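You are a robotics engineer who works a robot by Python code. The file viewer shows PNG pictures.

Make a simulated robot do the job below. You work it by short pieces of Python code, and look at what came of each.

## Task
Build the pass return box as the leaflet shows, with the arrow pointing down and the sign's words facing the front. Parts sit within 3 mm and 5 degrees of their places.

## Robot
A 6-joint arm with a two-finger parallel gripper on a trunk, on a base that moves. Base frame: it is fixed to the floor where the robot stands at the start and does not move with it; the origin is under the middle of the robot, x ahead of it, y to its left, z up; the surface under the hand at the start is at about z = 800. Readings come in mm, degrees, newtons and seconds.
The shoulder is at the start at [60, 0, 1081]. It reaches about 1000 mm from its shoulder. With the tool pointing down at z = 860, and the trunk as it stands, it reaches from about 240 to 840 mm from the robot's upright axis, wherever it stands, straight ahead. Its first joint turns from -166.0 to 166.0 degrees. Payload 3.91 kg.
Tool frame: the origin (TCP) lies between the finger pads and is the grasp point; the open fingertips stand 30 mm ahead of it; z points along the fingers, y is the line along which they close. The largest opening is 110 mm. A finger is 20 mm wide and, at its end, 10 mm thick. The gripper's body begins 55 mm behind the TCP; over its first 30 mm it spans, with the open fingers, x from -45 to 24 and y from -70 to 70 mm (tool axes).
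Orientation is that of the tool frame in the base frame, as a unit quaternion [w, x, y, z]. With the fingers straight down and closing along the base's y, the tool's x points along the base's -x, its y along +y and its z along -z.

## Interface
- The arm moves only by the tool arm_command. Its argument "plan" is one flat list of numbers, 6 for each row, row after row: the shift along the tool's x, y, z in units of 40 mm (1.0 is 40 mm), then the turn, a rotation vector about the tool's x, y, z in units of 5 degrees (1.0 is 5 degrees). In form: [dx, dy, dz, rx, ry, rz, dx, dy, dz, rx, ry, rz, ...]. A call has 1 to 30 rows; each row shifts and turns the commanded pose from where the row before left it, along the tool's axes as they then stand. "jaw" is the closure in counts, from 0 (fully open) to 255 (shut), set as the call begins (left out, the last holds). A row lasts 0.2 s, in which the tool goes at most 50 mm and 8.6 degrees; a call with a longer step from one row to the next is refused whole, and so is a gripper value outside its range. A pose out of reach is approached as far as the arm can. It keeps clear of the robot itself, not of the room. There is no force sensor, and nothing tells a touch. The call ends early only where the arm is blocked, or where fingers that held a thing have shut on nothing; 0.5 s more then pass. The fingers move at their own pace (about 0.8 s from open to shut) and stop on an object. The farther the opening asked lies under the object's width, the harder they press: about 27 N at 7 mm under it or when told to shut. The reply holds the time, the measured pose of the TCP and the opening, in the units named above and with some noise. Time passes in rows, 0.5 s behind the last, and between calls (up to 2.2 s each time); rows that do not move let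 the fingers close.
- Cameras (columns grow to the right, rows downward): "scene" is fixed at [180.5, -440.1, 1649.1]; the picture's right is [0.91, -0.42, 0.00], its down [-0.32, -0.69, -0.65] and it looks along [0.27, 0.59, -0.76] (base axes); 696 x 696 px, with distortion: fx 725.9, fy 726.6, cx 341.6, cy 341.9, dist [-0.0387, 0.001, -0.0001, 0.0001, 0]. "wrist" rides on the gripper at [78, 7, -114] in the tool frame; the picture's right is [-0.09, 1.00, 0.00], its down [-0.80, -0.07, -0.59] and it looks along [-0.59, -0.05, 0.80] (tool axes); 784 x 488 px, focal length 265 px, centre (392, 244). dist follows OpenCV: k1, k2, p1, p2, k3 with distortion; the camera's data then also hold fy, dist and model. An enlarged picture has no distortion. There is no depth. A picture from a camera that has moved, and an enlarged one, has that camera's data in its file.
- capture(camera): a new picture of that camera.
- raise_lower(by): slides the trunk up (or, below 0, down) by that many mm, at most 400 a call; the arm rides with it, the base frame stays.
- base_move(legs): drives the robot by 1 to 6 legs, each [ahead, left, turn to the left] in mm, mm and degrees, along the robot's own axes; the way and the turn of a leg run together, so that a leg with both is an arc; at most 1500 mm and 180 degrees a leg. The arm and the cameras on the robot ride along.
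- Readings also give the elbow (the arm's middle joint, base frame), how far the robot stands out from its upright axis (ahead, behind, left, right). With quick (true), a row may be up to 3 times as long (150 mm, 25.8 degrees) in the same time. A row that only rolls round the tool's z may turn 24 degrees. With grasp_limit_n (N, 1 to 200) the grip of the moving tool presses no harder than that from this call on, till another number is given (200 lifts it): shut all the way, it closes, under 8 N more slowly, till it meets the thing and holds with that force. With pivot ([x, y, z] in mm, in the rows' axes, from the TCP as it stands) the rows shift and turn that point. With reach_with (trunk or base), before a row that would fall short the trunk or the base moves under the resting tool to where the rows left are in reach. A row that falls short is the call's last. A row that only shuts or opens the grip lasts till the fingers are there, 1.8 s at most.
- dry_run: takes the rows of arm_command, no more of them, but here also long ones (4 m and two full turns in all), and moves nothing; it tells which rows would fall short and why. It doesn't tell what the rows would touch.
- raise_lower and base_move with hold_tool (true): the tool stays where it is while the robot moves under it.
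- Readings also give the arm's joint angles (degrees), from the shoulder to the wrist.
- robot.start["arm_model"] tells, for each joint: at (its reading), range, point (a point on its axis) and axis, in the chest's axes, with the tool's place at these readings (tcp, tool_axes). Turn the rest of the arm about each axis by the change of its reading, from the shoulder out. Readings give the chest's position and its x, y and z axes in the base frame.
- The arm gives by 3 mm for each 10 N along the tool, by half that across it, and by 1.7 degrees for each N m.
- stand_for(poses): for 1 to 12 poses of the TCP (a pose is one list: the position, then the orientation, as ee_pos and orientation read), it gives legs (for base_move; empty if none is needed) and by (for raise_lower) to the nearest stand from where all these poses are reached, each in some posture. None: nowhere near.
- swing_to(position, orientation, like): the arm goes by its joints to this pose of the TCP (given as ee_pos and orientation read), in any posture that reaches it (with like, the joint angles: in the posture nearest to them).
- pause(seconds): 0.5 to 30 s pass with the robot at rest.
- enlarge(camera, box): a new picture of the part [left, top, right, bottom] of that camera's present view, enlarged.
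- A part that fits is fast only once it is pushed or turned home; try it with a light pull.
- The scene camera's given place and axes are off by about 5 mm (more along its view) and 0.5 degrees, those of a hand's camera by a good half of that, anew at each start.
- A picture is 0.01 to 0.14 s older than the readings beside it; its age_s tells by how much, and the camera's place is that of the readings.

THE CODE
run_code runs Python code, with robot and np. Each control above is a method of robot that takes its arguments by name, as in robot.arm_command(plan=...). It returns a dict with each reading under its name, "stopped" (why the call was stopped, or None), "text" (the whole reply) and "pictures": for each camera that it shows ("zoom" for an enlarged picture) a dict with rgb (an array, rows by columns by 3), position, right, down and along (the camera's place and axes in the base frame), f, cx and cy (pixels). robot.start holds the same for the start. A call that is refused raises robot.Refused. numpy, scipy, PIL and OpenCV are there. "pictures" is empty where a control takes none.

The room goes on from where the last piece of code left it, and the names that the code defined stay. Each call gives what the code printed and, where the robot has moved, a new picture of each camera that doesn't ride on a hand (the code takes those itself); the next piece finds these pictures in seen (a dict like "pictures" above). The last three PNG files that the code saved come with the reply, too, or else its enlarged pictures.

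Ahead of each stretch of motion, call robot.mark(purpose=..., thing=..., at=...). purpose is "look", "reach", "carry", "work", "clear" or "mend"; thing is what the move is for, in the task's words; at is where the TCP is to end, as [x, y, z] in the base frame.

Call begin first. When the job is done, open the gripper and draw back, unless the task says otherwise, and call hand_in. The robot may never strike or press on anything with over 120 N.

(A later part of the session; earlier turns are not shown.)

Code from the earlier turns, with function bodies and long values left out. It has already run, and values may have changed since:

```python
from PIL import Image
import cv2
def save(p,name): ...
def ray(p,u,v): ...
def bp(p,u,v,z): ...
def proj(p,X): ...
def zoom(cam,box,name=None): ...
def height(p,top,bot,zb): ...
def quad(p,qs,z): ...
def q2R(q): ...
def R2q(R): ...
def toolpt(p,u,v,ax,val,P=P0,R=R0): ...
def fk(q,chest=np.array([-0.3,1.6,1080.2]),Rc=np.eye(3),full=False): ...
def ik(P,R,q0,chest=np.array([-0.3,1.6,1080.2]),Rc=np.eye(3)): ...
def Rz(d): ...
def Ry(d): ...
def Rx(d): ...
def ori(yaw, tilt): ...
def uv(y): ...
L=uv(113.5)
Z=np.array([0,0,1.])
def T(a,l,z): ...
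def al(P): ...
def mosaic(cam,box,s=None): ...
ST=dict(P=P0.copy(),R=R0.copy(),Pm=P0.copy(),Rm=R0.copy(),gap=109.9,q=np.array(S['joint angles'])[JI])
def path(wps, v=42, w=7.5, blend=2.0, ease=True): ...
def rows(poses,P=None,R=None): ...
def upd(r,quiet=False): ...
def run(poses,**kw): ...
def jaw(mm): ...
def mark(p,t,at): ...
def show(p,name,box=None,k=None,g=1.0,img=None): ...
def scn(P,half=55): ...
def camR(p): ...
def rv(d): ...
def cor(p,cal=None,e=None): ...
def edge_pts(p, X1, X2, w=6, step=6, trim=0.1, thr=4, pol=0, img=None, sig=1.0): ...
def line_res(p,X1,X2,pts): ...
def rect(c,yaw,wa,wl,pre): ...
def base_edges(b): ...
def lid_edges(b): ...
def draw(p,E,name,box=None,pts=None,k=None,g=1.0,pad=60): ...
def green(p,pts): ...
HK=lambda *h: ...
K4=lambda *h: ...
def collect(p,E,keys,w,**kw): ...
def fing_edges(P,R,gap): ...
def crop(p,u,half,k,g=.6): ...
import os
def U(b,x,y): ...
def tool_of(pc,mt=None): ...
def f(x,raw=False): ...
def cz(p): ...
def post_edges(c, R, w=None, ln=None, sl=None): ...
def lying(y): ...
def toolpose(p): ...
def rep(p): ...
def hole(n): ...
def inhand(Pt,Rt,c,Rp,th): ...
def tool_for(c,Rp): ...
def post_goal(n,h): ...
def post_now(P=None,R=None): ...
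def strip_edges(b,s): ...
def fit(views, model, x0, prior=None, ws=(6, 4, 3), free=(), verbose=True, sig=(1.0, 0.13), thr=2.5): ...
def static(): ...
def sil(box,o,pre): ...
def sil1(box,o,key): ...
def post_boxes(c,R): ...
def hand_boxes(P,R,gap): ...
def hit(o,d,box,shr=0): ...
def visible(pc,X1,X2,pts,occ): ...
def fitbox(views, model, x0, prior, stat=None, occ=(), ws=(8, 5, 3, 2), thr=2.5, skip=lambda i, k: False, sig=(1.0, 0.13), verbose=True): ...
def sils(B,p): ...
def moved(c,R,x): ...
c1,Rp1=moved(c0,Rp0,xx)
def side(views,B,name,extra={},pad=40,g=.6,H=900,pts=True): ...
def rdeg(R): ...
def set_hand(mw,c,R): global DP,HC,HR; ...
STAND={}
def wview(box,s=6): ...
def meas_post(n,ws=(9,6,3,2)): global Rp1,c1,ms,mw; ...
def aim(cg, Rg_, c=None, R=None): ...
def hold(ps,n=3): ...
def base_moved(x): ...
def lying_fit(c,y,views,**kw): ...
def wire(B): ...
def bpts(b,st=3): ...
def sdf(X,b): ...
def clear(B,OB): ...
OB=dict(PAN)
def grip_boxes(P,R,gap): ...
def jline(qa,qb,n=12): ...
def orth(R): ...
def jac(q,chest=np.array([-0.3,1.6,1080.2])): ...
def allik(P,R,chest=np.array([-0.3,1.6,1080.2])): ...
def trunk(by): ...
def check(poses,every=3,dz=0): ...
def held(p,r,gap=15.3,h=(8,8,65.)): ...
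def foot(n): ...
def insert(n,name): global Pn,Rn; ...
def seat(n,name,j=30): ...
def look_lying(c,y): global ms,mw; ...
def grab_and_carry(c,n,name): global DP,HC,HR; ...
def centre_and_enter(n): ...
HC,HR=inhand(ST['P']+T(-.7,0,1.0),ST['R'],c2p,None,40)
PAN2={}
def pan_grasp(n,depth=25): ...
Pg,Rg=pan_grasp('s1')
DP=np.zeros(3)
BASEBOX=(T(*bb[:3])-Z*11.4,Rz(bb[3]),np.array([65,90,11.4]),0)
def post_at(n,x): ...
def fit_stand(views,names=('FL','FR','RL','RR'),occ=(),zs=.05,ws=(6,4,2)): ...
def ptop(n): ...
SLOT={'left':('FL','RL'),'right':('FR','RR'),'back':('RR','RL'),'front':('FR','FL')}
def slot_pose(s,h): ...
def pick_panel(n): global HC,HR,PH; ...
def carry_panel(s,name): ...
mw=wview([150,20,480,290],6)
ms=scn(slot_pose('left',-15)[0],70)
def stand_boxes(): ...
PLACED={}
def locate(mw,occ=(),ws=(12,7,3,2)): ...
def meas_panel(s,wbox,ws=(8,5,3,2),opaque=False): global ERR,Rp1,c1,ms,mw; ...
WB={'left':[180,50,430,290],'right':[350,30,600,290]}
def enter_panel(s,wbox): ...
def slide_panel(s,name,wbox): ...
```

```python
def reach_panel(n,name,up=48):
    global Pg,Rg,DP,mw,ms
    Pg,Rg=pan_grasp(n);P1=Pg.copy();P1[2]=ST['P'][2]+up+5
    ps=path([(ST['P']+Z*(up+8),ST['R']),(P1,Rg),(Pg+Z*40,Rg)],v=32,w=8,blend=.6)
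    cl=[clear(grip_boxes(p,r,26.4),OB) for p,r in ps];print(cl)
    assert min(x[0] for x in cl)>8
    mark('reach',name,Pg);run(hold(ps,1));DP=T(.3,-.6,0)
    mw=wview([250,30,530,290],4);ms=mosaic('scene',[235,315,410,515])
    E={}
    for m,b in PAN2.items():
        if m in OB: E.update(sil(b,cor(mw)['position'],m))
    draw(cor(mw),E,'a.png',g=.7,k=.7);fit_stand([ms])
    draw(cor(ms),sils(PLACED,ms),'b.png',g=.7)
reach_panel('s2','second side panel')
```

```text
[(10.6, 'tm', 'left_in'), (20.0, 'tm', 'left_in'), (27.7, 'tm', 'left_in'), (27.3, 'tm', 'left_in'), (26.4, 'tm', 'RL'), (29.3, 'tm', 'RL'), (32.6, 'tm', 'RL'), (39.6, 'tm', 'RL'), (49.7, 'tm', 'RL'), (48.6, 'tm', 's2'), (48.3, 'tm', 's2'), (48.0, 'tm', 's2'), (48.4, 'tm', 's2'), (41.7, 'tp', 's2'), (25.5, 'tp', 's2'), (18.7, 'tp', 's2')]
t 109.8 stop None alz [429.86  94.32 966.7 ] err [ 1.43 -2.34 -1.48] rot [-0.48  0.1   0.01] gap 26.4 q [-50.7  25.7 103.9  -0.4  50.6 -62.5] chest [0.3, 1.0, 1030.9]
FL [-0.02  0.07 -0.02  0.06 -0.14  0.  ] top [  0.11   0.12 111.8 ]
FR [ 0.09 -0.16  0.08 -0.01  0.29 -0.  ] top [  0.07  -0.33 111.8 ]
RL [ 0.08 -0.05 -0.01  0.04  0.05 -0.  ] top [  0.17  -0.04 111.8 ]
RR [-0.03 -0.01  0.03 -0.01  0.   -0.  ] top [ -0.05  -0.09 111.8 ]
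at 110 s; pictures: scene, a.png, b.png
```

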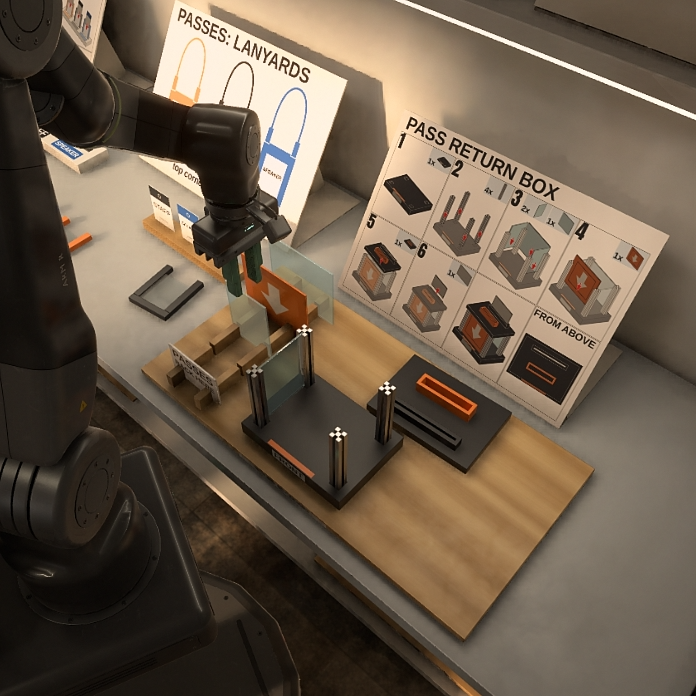

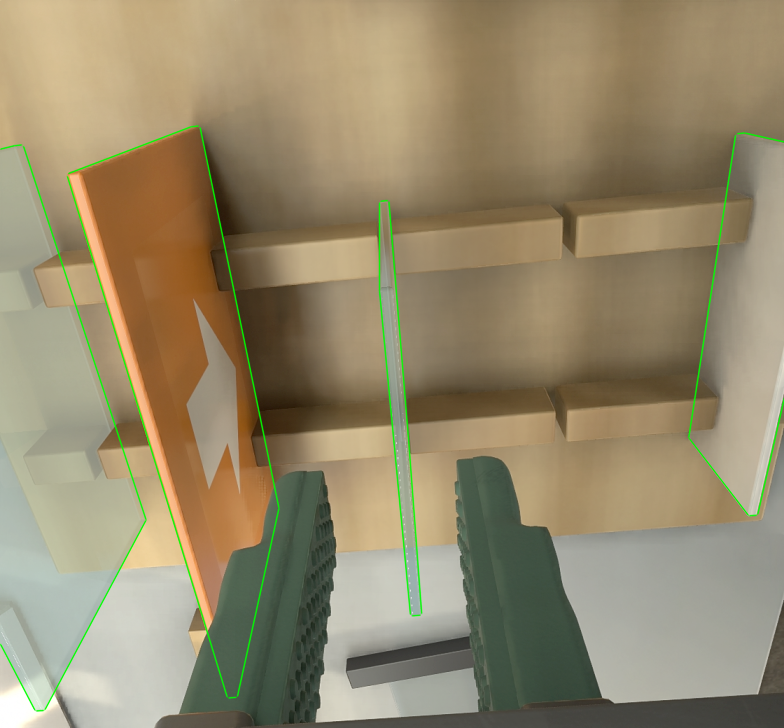

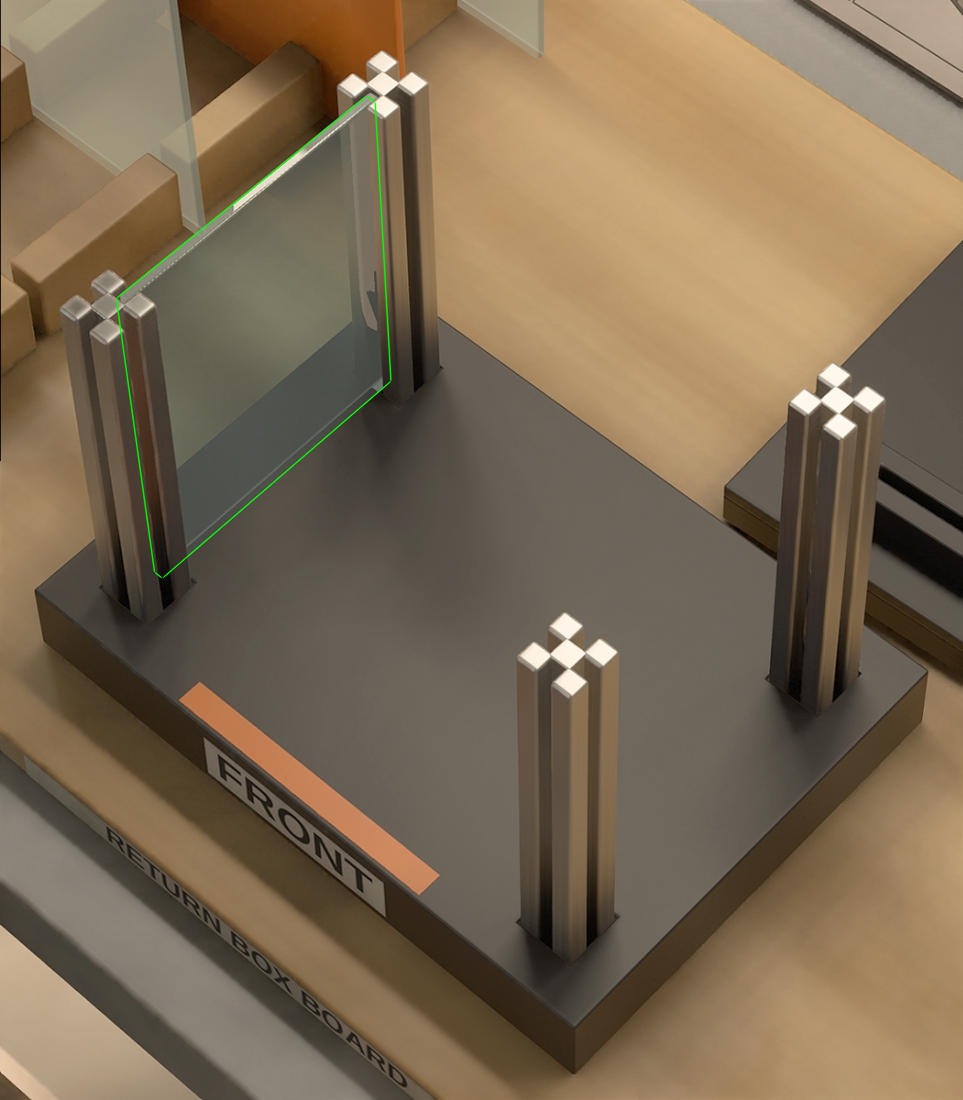

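```python
pick_panel('s2');HC[2]-=.8
def carry_panel(s,name,off=T(-.3,1.1,0),rot=(0,0,0)):
    Pi,Ri=tool_for(*slot_pose(s,3.5));Pi=Pi+off;Ri=rv(T(*rot))@Ri
    ps=path([(Pg+Z*35,Rg),(Pg+Z*158,Rg),(Pi+Z*20,Ri),(Pi,Ri)],v=30,w=8,blend=1.2)
    cl=[clear(held(p,r,3,PH),OB) for p,r in ps];print(min(cl[:-2]))
    assert min(x[0] for x in cl[:-2])>9
    mark('carry',name,Pi-Z*116);run(hold(ps,4))
carry_panel('right','second side panel',rot=(.35,-.05,0))
DP=T(.3,-1,0);meas_panel('right',WB['right'],ws=(12,7,4,2))
```

```text
t 111.0 stop None alz [429.68  94.4  925.7 ] err [ 1.25 -2.26 -2.48] rot [-0.48  0.1   0.01] gap 26.4 q [-50.7  30.3 106.   -0.4  43.9 -62.4] chest [0.3, 1.0, 1030.9]
t 111.8 stop None alz [428.47  94.38 925.6 ] err [ 0.04 -2.28 -2.58] rot [-0.57  0.04  0.01] gap 2.2 q [-50.7  30.4 106.1  -0.5  43.8 -62.4] chest [0.3, 0.9, 1030.9]
[-0.   0.  60.5]
(22.9, 'part', 'FR')
t 116.5 stop None alz [ 373.76 -171.89 1065.3 ] err [ 0.54 -3.86 -0.12] rot [-0.21  0.14  0.24] gap 2.2 q [ -9.4  11.4 102.4   0.1  66.3 -14.6] chest [-0.3, 0.7, 1030.9]
cam-tool minus cmd [ 0.62 -2.38  0.41] [-0.1   0.21  0.31]
 view 0 4 edges {'pnz+-': -1.0} 
 view 1 5 edges {} 
 x [0.   0.95 1.07 0.46 0.05 0.04] sd [0.03 0.09 0.13 0.12 0.03 0.07]
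corners (across,along,up) [0.98 1.39 4.76] [0.49 1.38 5.2 ] rot [0.3  0.3  0.34] HC [-0.95 -0.   58.63]
at 117 s; pictures: scene, a.png, b.png
```

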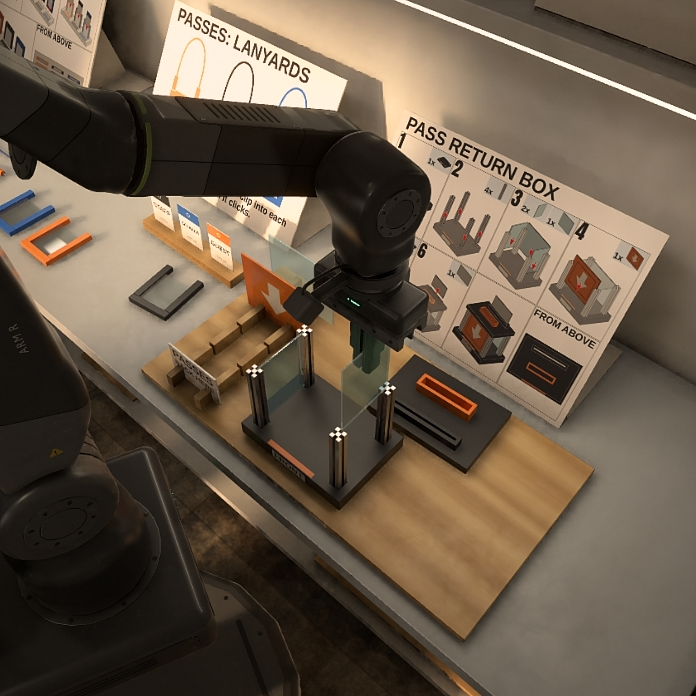

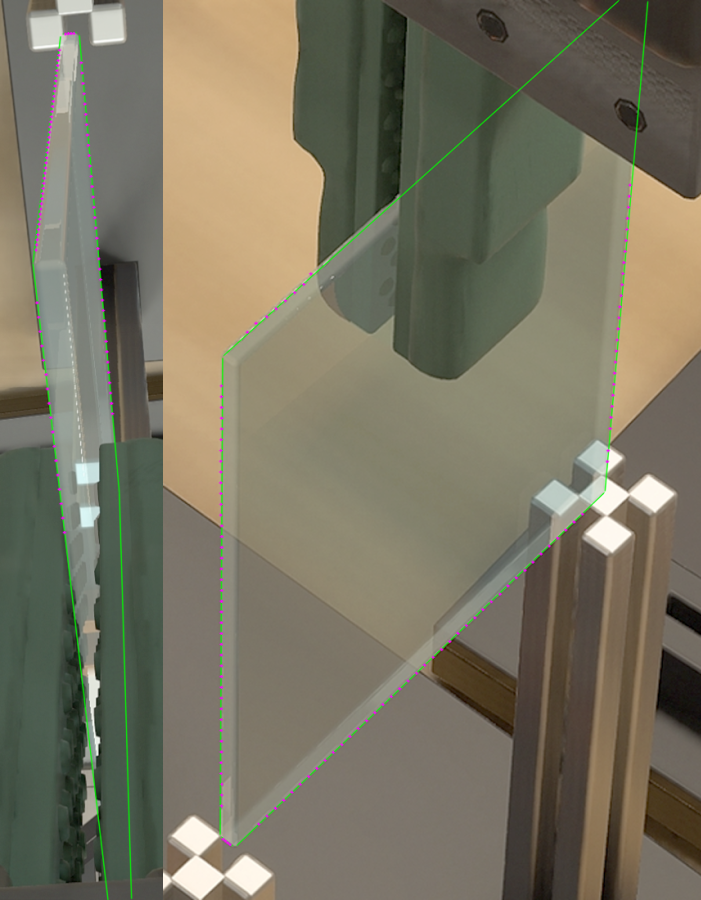

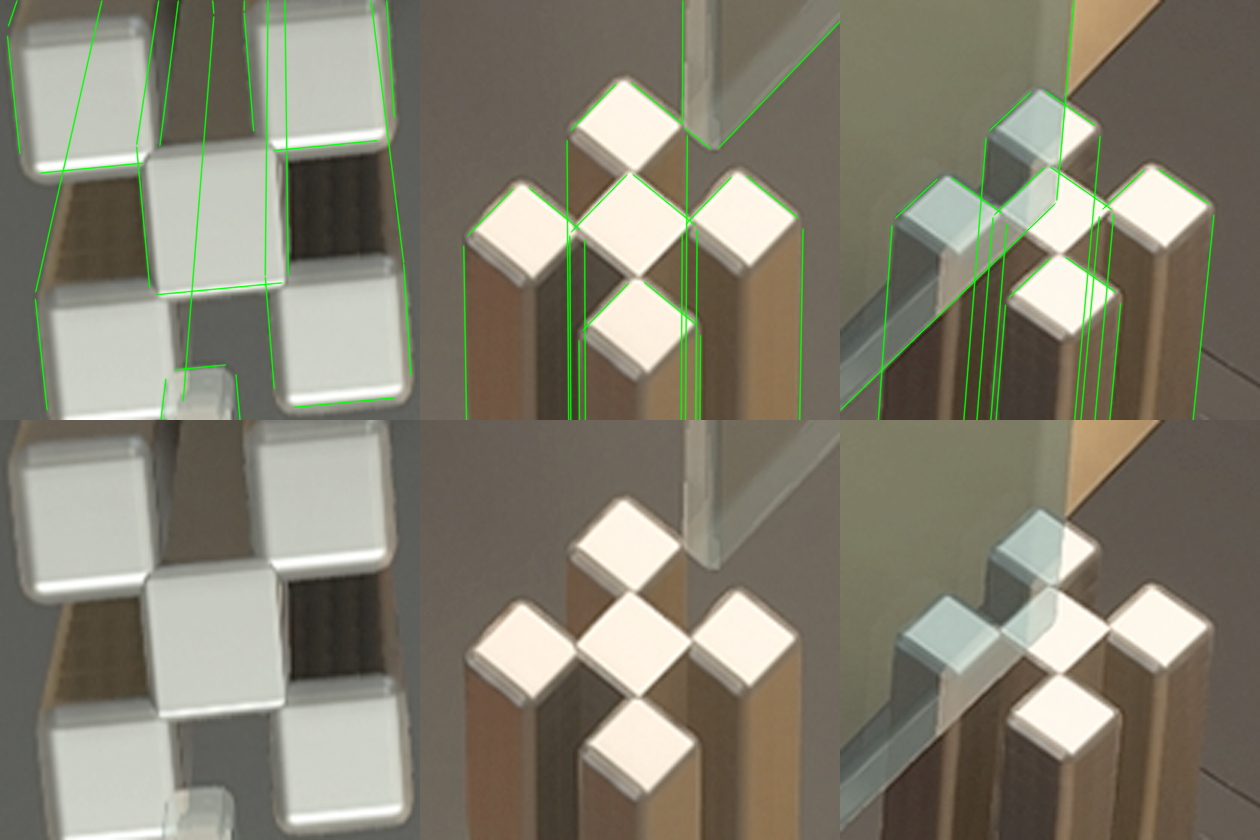

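```python
STAND['FR']=post_at('FR',np.array([.1,-.12,0,0,.1,0]))
enter_panel('right',WB['right'])
```

```text
t 118.0 stop None alz [ 372.52 -167.97 1061.2 ] err [ 0.06 -1.38 -0.54] rot [ 0.08 -0.16  0.13] gap 2.2 q [ -9.7  11.4 103.2   0.1  65.5 -13.8] chest [-0.3, 0.7, 1030.9]
cam-tool minus cmd [ 0.19 -1.62  0.47] [ 0.13 -0.05  0.26]
 view 0 4 edges {'pnz+-': -1.0} 
 view 1 5 edges {} 
 x [ 0.    0.03 -0.49  0.09  0.04  0.01] sd [0.03 0.07 0.12 0.1  0.03 0.07]
corners (across,along,up) [-1.27  0.23  0.61] [-1.22  0.23  1.12] rot [ 0.36  0.27 -0.04] HC [-0.98 -0.01 59.12]
at 118 s; pictures: scene, a.png, b.png
```

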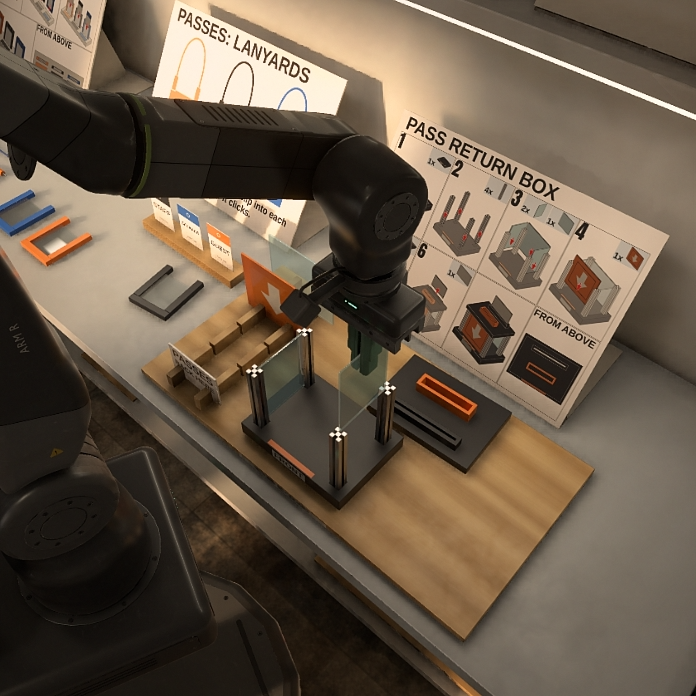

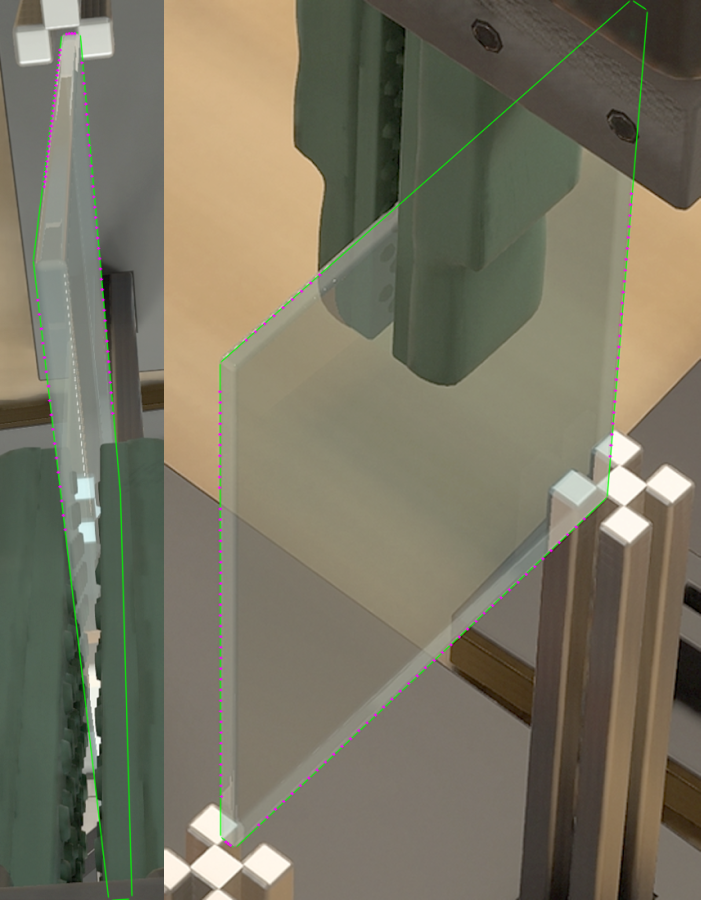

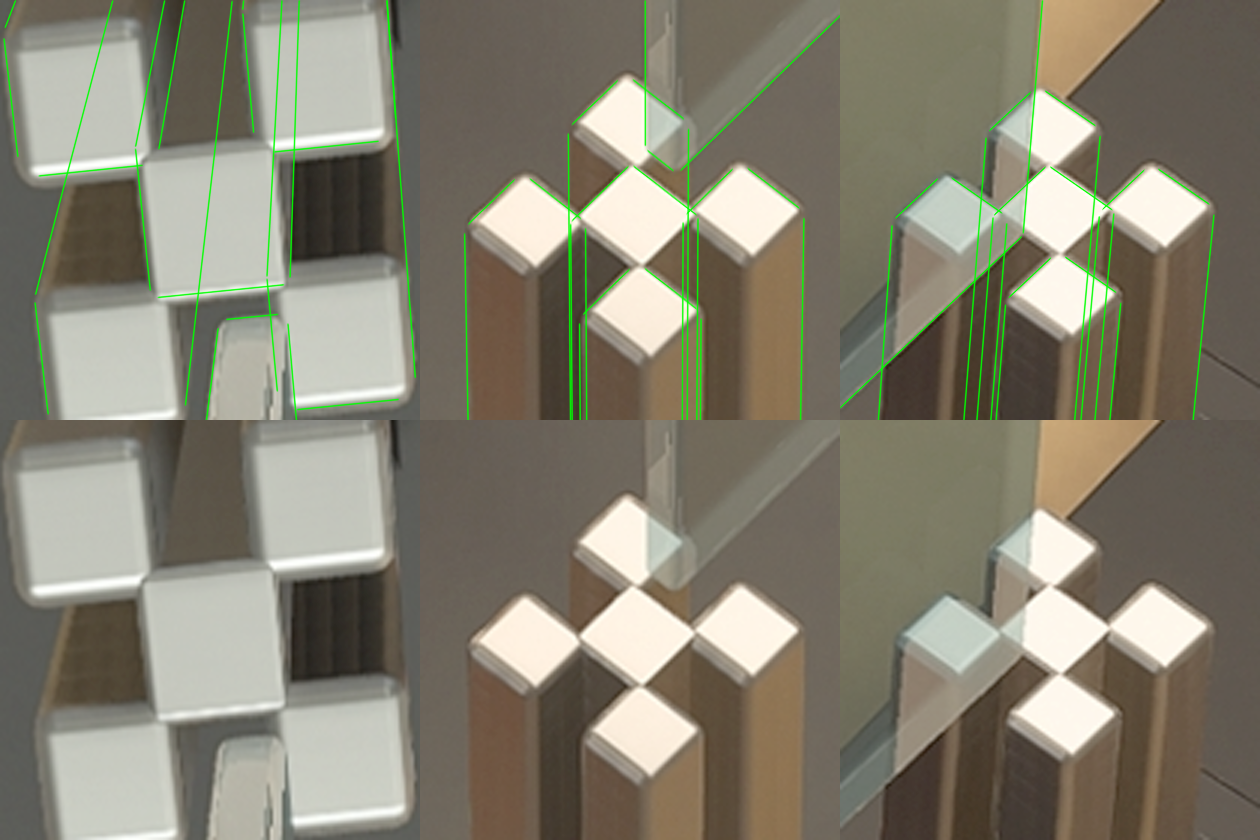

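```python
def nudge_enter(s,wbox,first=True):
    cg,Rs=slot_pose(s,0)
    if first:
        e=ERR.mean(0);run(hold([(ST['P']-Rs@(e*[.8,.8,1])+Z*1.3,ST['R'])],3));meas_panel(s,wbox)
    e=ERR.mean(0)
    if abs(ERR[:,0]).max()<.9 and abs(e[1])<1.3:
        P,R=ST['P']-Rs@(e*[.6,.6,1]),ST['R']
        run(hold([(P+Z*h,R) for h in (1.1,.8,.2,-.7,-1.8,-3)],2));meas_panel(s,wbox)
nudge_enter('right',WB['right'])
```

```text
t 118.9 stop None alz [ 372.5  -169.27 1061.5 ] err [ 0.22 -1.68 -0.67] rot [ 0.08 -0.16  0.13] gap 2.2 q [ -9.5  11.5 103.1   0.1  65.6 -13.9] chest [-0.3, 0.7, 1030.9]
cam-tool minus cmd [ 0.23 -0.96  0.15] [ 0.1  -0.05  0.25]
 view 0 4 edges {'pny++': 1.0} 
 view 1 5 edges {} 
 x [-0.    0.19  0.15 -0.23 -0.09 -0.01] sd [0.04 0.07 0.12 0.09 0.03 0.07]
corners (across,along,up) [-0.8   0.04  1.05] [-0.73  0.03  1.21] rot [ 0.12  0.15 -0.05] HC [-1.17 -0.01 58.96]
t 120.6 stop None alz [ 373.28 -169.72 1057.4 ] err [ 1.03 -1.67 -0.64] rot [ 0.2  -0.19  0.13] gap 2.2 q [ -9.5  11.9 103.3   0.1  64.9 -14. ] chest [-0.3, 0.7, 1030.9]
cam-tool minus cmd [ 1.04 -0.91  0.17] [ 0.14 -0.06  0.27]
 view 0 4 edges {} 
 view 1 5 edges {} 
 x [ 0.01 -0.06 -0.15  0.08  0.07 -0.01] sd [0.03 0.08 0.12 0.1  0.03 0.07]
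corners (across,along,up) [-0.53  0.88 -3.27] [-0.46  0.88 -2.97] rot [ 0.21  0.26 -0.05] HC [-1.11 -0.02 59.11]
at 121 s; pictures: scene, a.png, b.png
```

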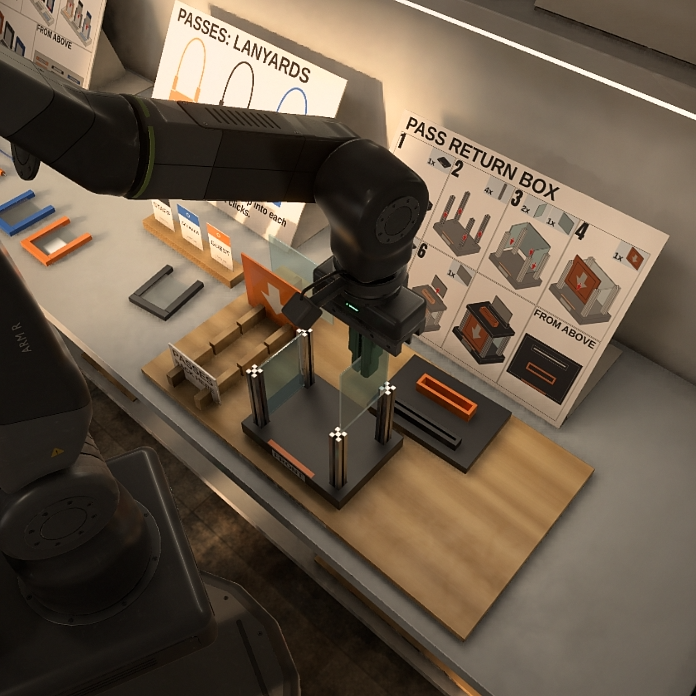

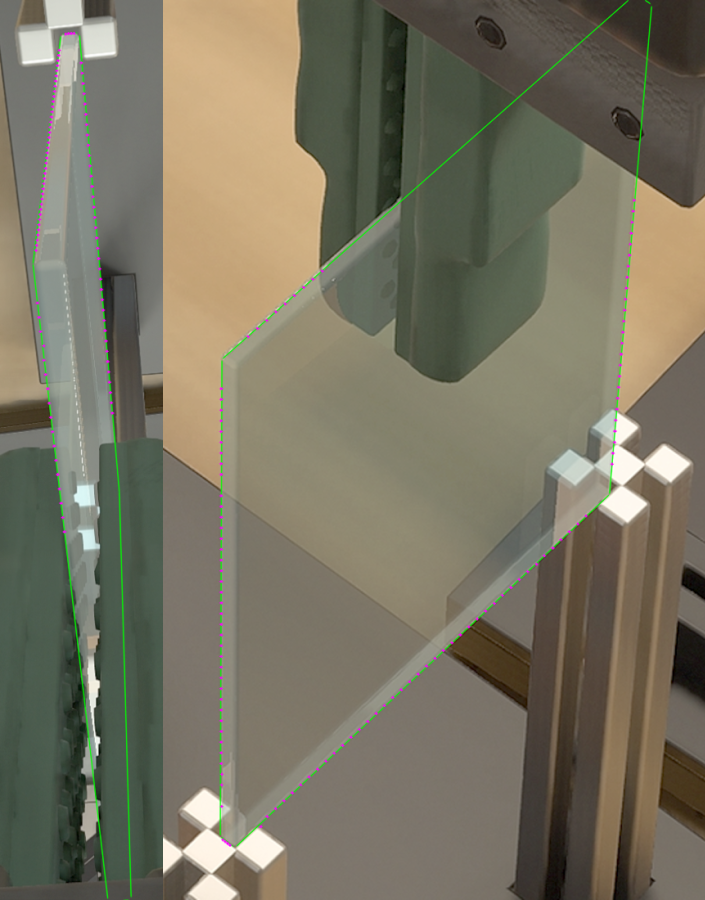

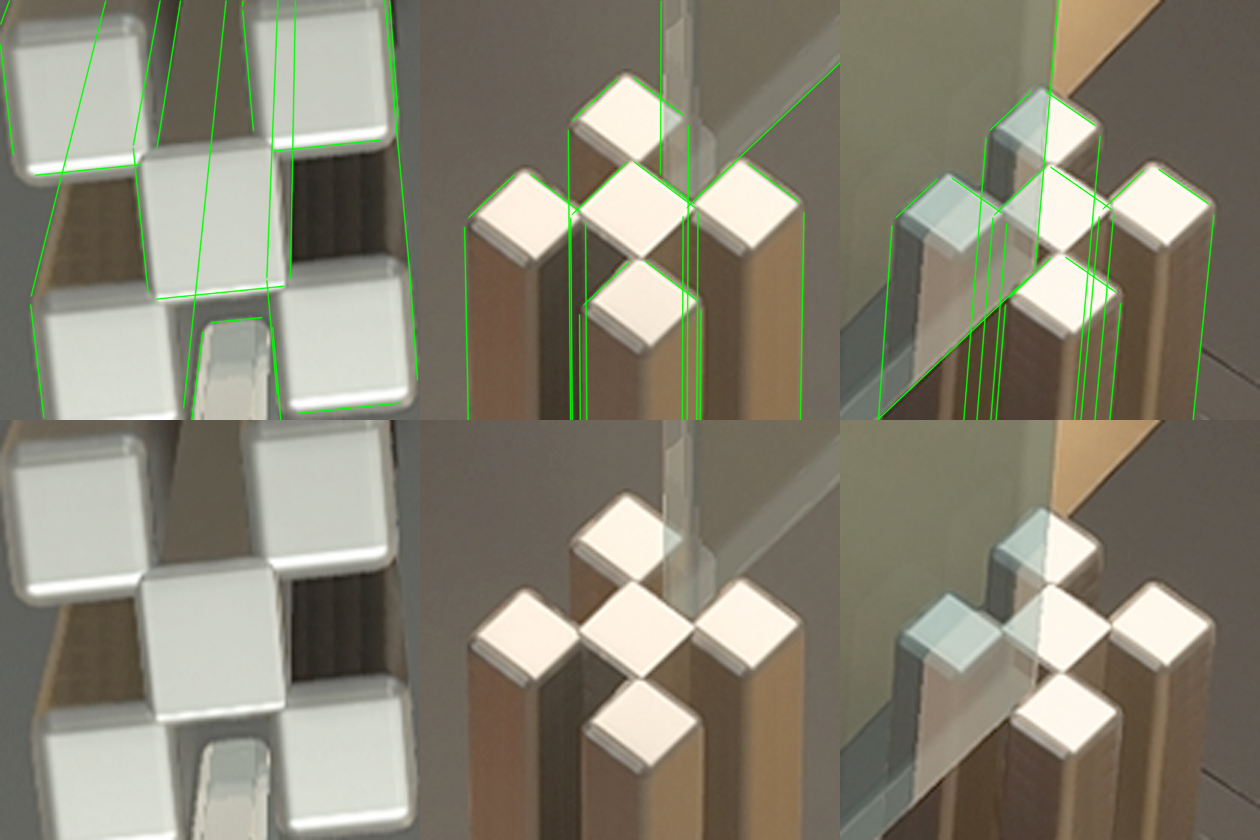

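```python
def slide_panel(s,name,wbox):
    cg,Rs=slot_pose(s,0);e=Rs.T@(c1-cg)
    P,R=ST['P']-Rs@(e*[.6,.7,1]),ST['R']
    hs=[-6,-13,-23,-36,-50,-64,-78,-90,-100,-106,-110,-111.6,-112.2]
    run(hold([(P+Z*h,R) for h in hs],2));meas_panel(s,wbox)
    if ERR[:,2].mean()<-110.4:
        mark('clear',name,ST['P']+Z*45);run([(ST['P'],R)],jaw=jaw(26))
        PLACED[s]=(*slot_pose(s,-111.8),PH.copy(),.4);OB[s+'_in']=PLACED[s];return True
if slide_panel('right','second side panel',[340,0,670,290]):
    os.replace('a.png','c.png');reach_panel('back','back panel')
```

```text
t 123.7 stop None alz [ 371.95 -171.54  949.6 ] err [ 0.17 -3.34  0.64] rot [ 0.08 -0.16  0.13] gap 2.2 q [ -9.4  23.3 111.8   0.2  45.  -14.2] chest [-0.1, 0.7, 1030.9]
cam-tool minus cmd [ 0.84 -1.    0.74] [-0.01  0.23  0.37]
 view 0 2 edges {} 
 view 1 2 edges {} 
 x [ 0.05 -0.    0.13  0.15 -0.02 -0.05] sd [0.03 1.5  0.17 0.36 0.06 0.14]
corners (across,along,up) [   0.11   -0.24 -111.56] [   0.11   -0.24 -111.46] rot [ 0.06  0.1  -0.  ] HC [-1.11 -0.07 58.98]
t 124.6 stop None alz [ 373.3  -170.93  949.  ] err [ 1.52 -2.73  0.04] rot [-0.29  0.27  0.36] gap 26.4 q [ -9.8  23.5 111.8  -0.4  45.1 -13.4] chest [-0.1, 0.7, 1030.9]
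[(10.8, 'tm', 'right_in'), (21.6, 'tm', 'right_in'), (29.3, 'tm', 'right_in'), (29.6, 'tm', 'RR'), (40.6, 'tm', 'RR'), (33.6, 'tp', 'RL'), (26.7, 'tp', 'RL'), (26.8, 'tp', 'RL'), (34.8, 'tp', 'RL'), (50.6, 'tp', 'front'), (50.0, 'tp', 'front'), (49.7, 'tm', 'back'), (49.5, 'tm', 'back'), (42.0, 'tm', 'back'), (25.7, 'tm', 'back'), (19.0, 'tm', 'back')]
t 129.1 stop None alz [539.3   95.47 966.3 ] err [ 0.42 -1.4  -1.58] rot [-0.32  0.07  0.01] gap 26.4 q [-44.9  36.5  85.6  -0.4  58.  -68.3] chest [1.0, 1.3, 1030.9]
FL [-0.02  0.01 -0.01 -0.   -0.03 -0.  ] top [ -0.02   0.04 111.8 ]
FR [ 0.1  -0.15  0.06 -0.    0.31 -0.  ] top [  0.1   -0.28 111.8 ]
RL [ 0.09 -0.04 -0.01  0.02  0.18 -0.  ] top [  0.14  -0.03 111.8 ]
RR [-0.   -0.05  0.06 -0.03  0.02 -0.  ] top [ -0.07  -0.18 111.8 ]
at 129 s; pictures: scene, c.png, a.png, b.png
```

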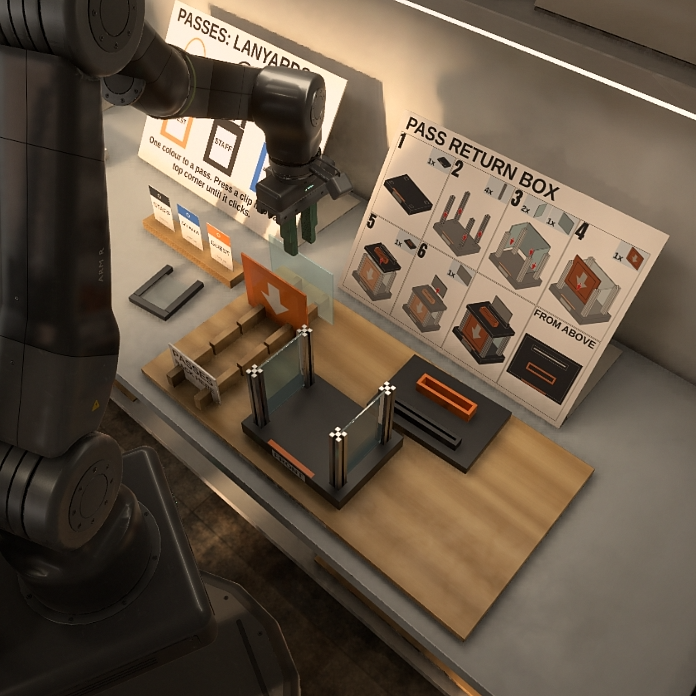

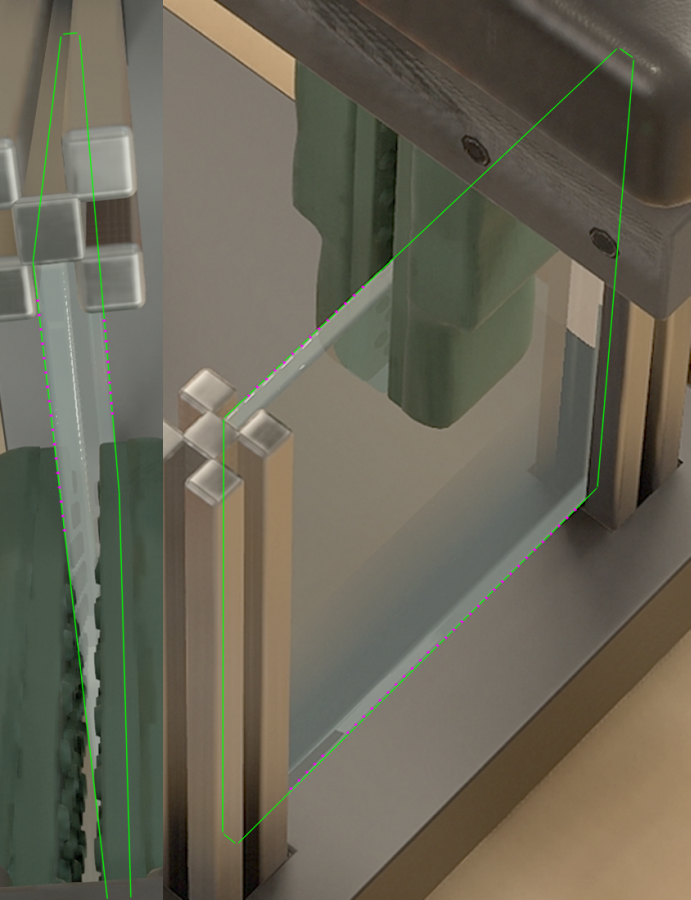

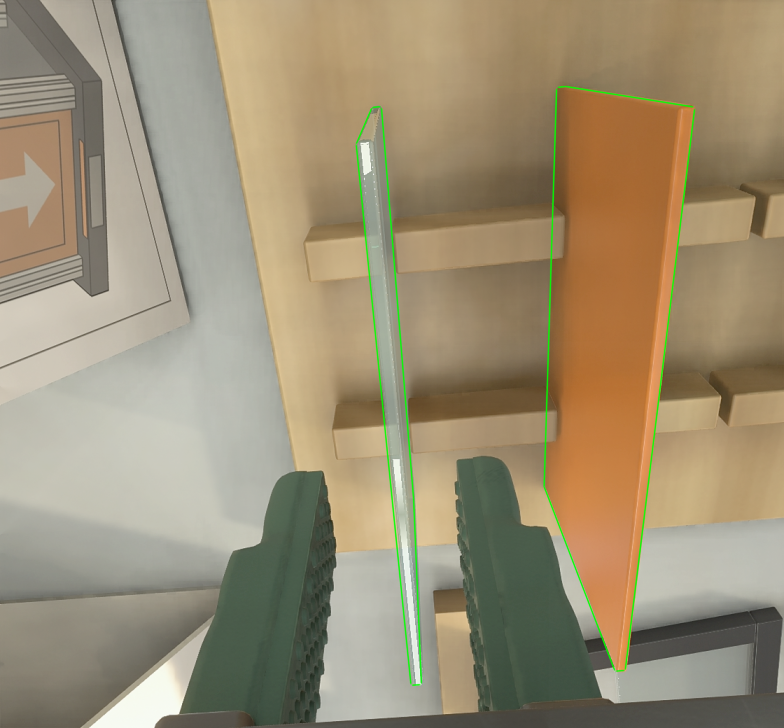

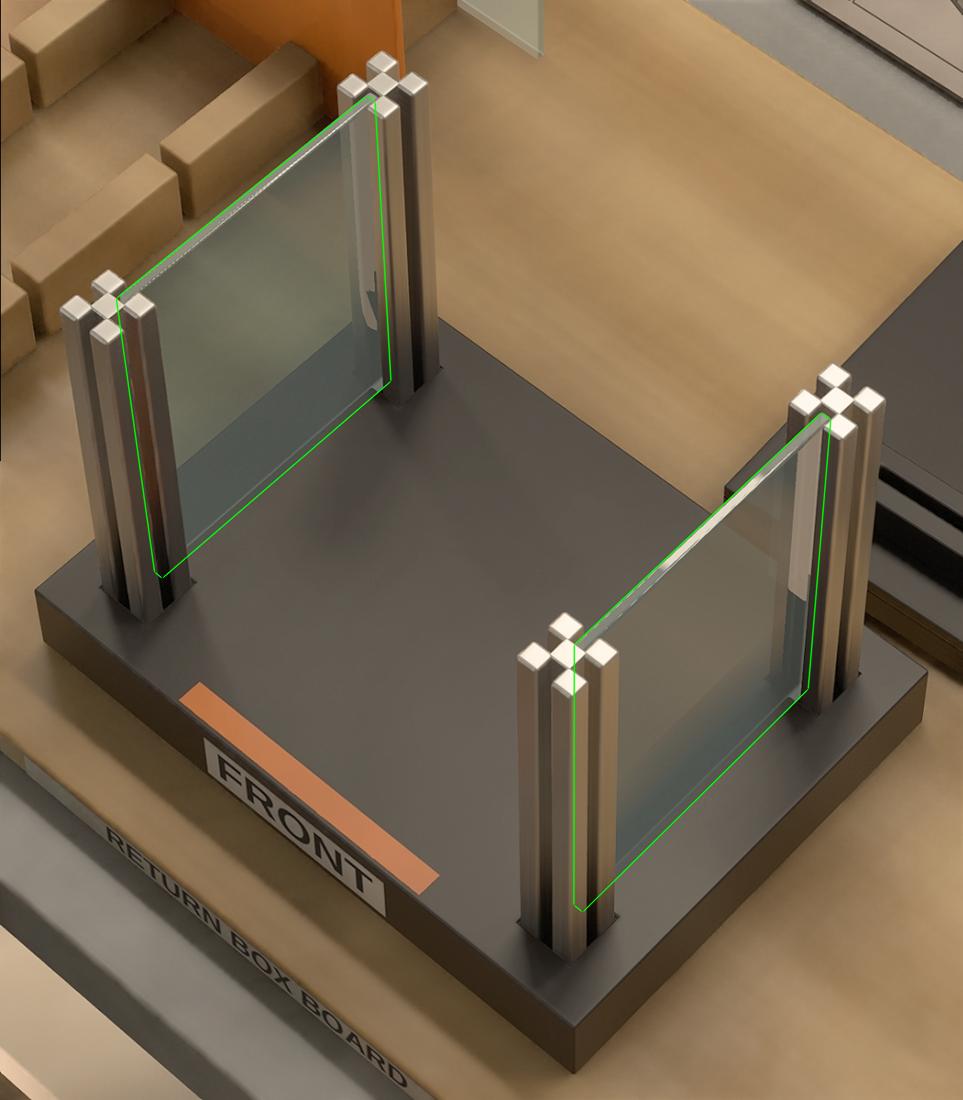

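```python
WB.update(back=[330,10,560,290],front=[200,20,440,290])
pick_panel('back');HC[2]-=1.2;HC[0]-=.8
carry_panel('back','back panel',off=T(-.6,1.2,0),rot=(0,0,-.2))
DP=T(.6,-1.2,0.2);meas_panel('back',WB['back'],ws=(12,7,4,2))
```

```text
t 130.4 stop None alz [540.29  96.24 925.9 ] err [ 1.41 -0.63 -1.98] rot [-0.32  0.07  0.01] gap 26.4 q [-44.9  40.1  87.6  -0.4  52.5 -68.2] chest [1.0, 1.3, 1030.9]
t 131.6 stop None alz [540.75  96.04 926.  ] err [ 1.87 -0.83 -1.88] rot [-0.38  0.16  0.01] gap 2.1 q [-44.9  40.2  87.5  -0.4  52.6 -68.3] chest [1.1, 1.3, 1030.9]
[ 0.    0.   60.19]
(22.7, 'part', 'RR')
t 136.3 stop None alz [ 418.97 -100.5  1063.4 ] err [ 1.04 -1.88 -1.32] rot [-0.38  0.16  0.29] gap 2.1 q [-22.   14.1  99.7  -0.4  66.4 -91.2] chest [0.9, 0.0, 1031.6]
cam-tool minus cmd [ 0.62 -0.64  0.49] [-0.41  0.29  0.17]
 view 0 4 edges {} 
 view 1 5 edges {} 
 x [ 0.09  0.21 -1.06 -0.04  0.06 -0.04] sd [0.04 0.05 0.12 0.06 0.03 0.05]
corners (across,along,up) [-0.61 -0.1   3.46] [-0.45 -0.1   2.4 ] rot [-0.46  0.35 -0.07] HC [-1.01 -0.09 60.05]
at 136 s; pictures: scene, a.png, b.png
```

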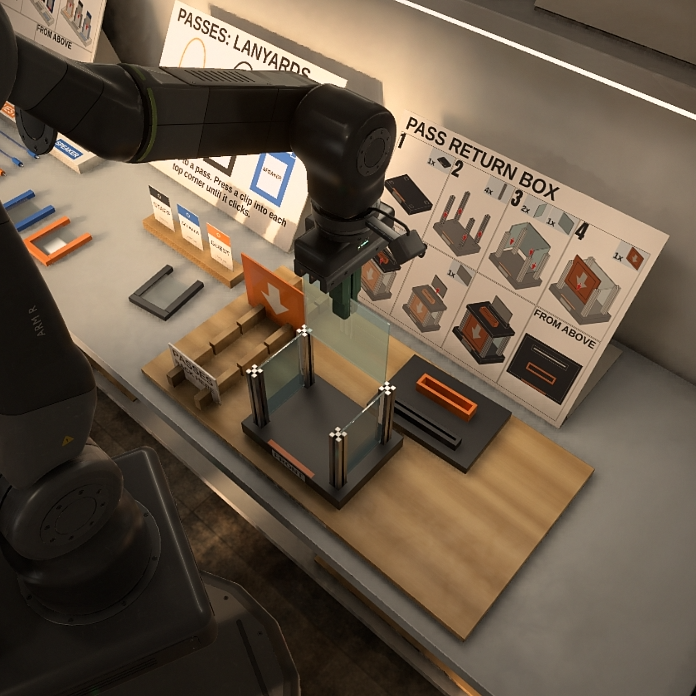

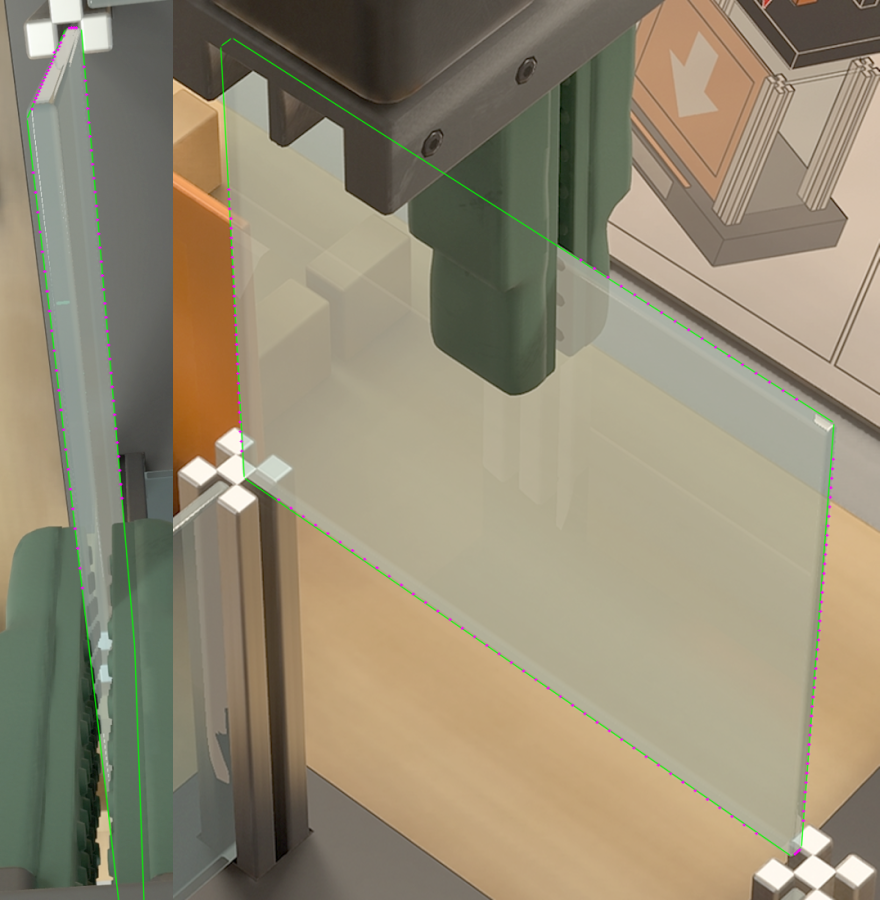

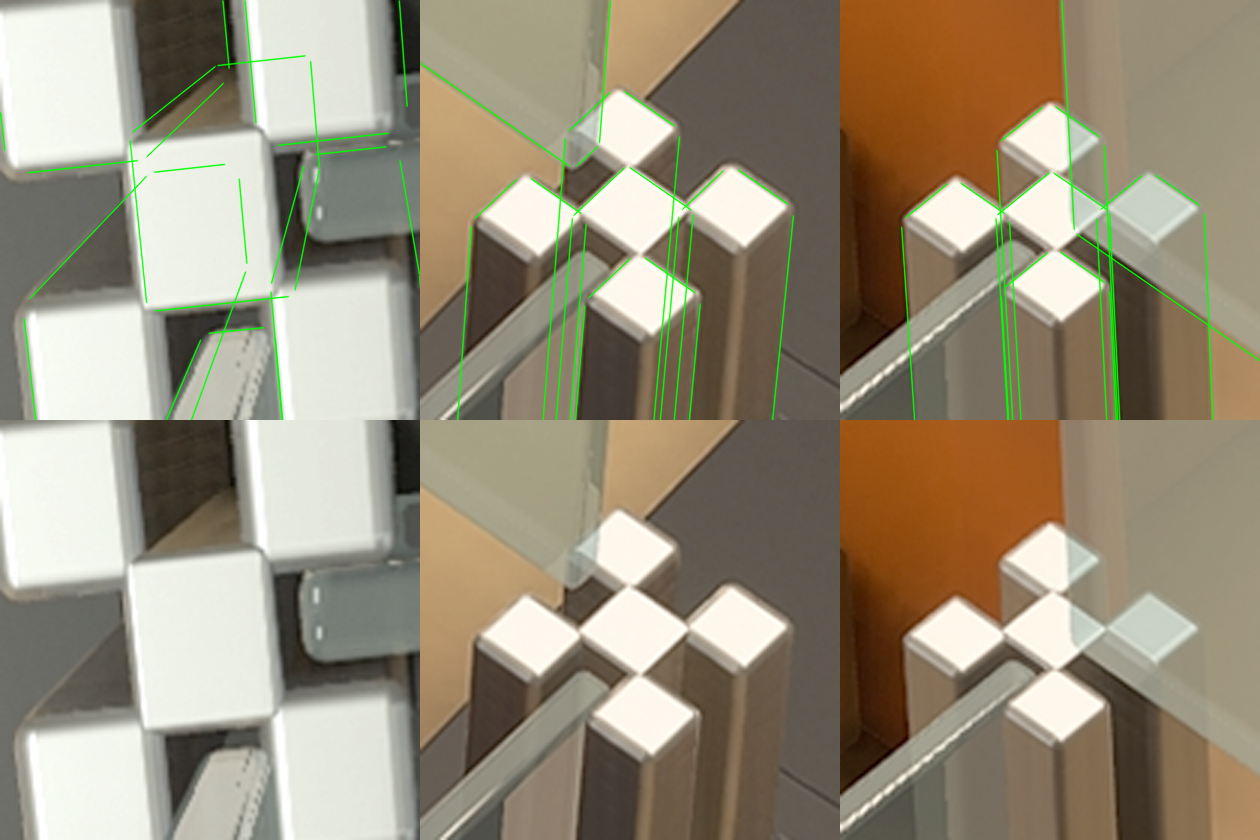

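```python
P,R=aim(*slot_pose('back',1.4))
run(hold([(P+L*.2,R)],3));meas_panel('back',WB['back'])
nudge_enter('back',WB['back'],first=False)
```

```text
t 137.2 stop None alz [ 418.77  -99.98 1063.1 ] err [ 1.   -0.74 -0.09] rot [-0.46 -0.07  0.12] gap 2.1 q [-21.6  13.9 100.1   0.1  65.6 -91.8] chest [0.9, 0.0, 1031.6]
cam-tool minus cmd [0.32 0.23 0.24] [-0.47  0.07  0.11]
 view 0 4 edges {} 
 view 1 5 edges {'pnx--': 1.0} 
 x [ 0.09  0.05 -0.43 -0.07  0.01 -0.06] sd [0.05 0.06 0.14 0.07 0.03 0.06]
corners (across,along,up) [0.07 0.94 0.86] [0.35 0.94 0.57] rot [-0.13 -0.2  -0.12] HC [-1.06 -0.17 60.48]
t 138.9 stop None alz [ 418.1  -102.52 1058.3 ] err [ 0.46 -2.72 -1.17] rot [-0.46 -0.07  0.12] gap 2.1 q [-21.5  14.2 100.4   0.2  65.  -91.9] chest [0.9, 0.0, 1031.6]
cam-tool minus cmd [0.58 0.26 0.7 ] [-0.47  0.07  0.13]
 view 0 4 edges {'pnz+-': -1.2} 
 view 1 5 edges {'pnx--': 1.6} 
 x [-0.04 -0.41  0.25  0.46  0.01  0.09] sd [0.04 0.08 0.13 0.1  0.03 0.05]
corners (across,along,up) [ 0.3   0.45 -2.68] [ 0.3   0.44 -1.9 ] rot [ 0.33 -0.2  -0.  ] HC [-0.65 -0.13 60.24]
at 139 s; pictures: scene, a.png, b.png
```

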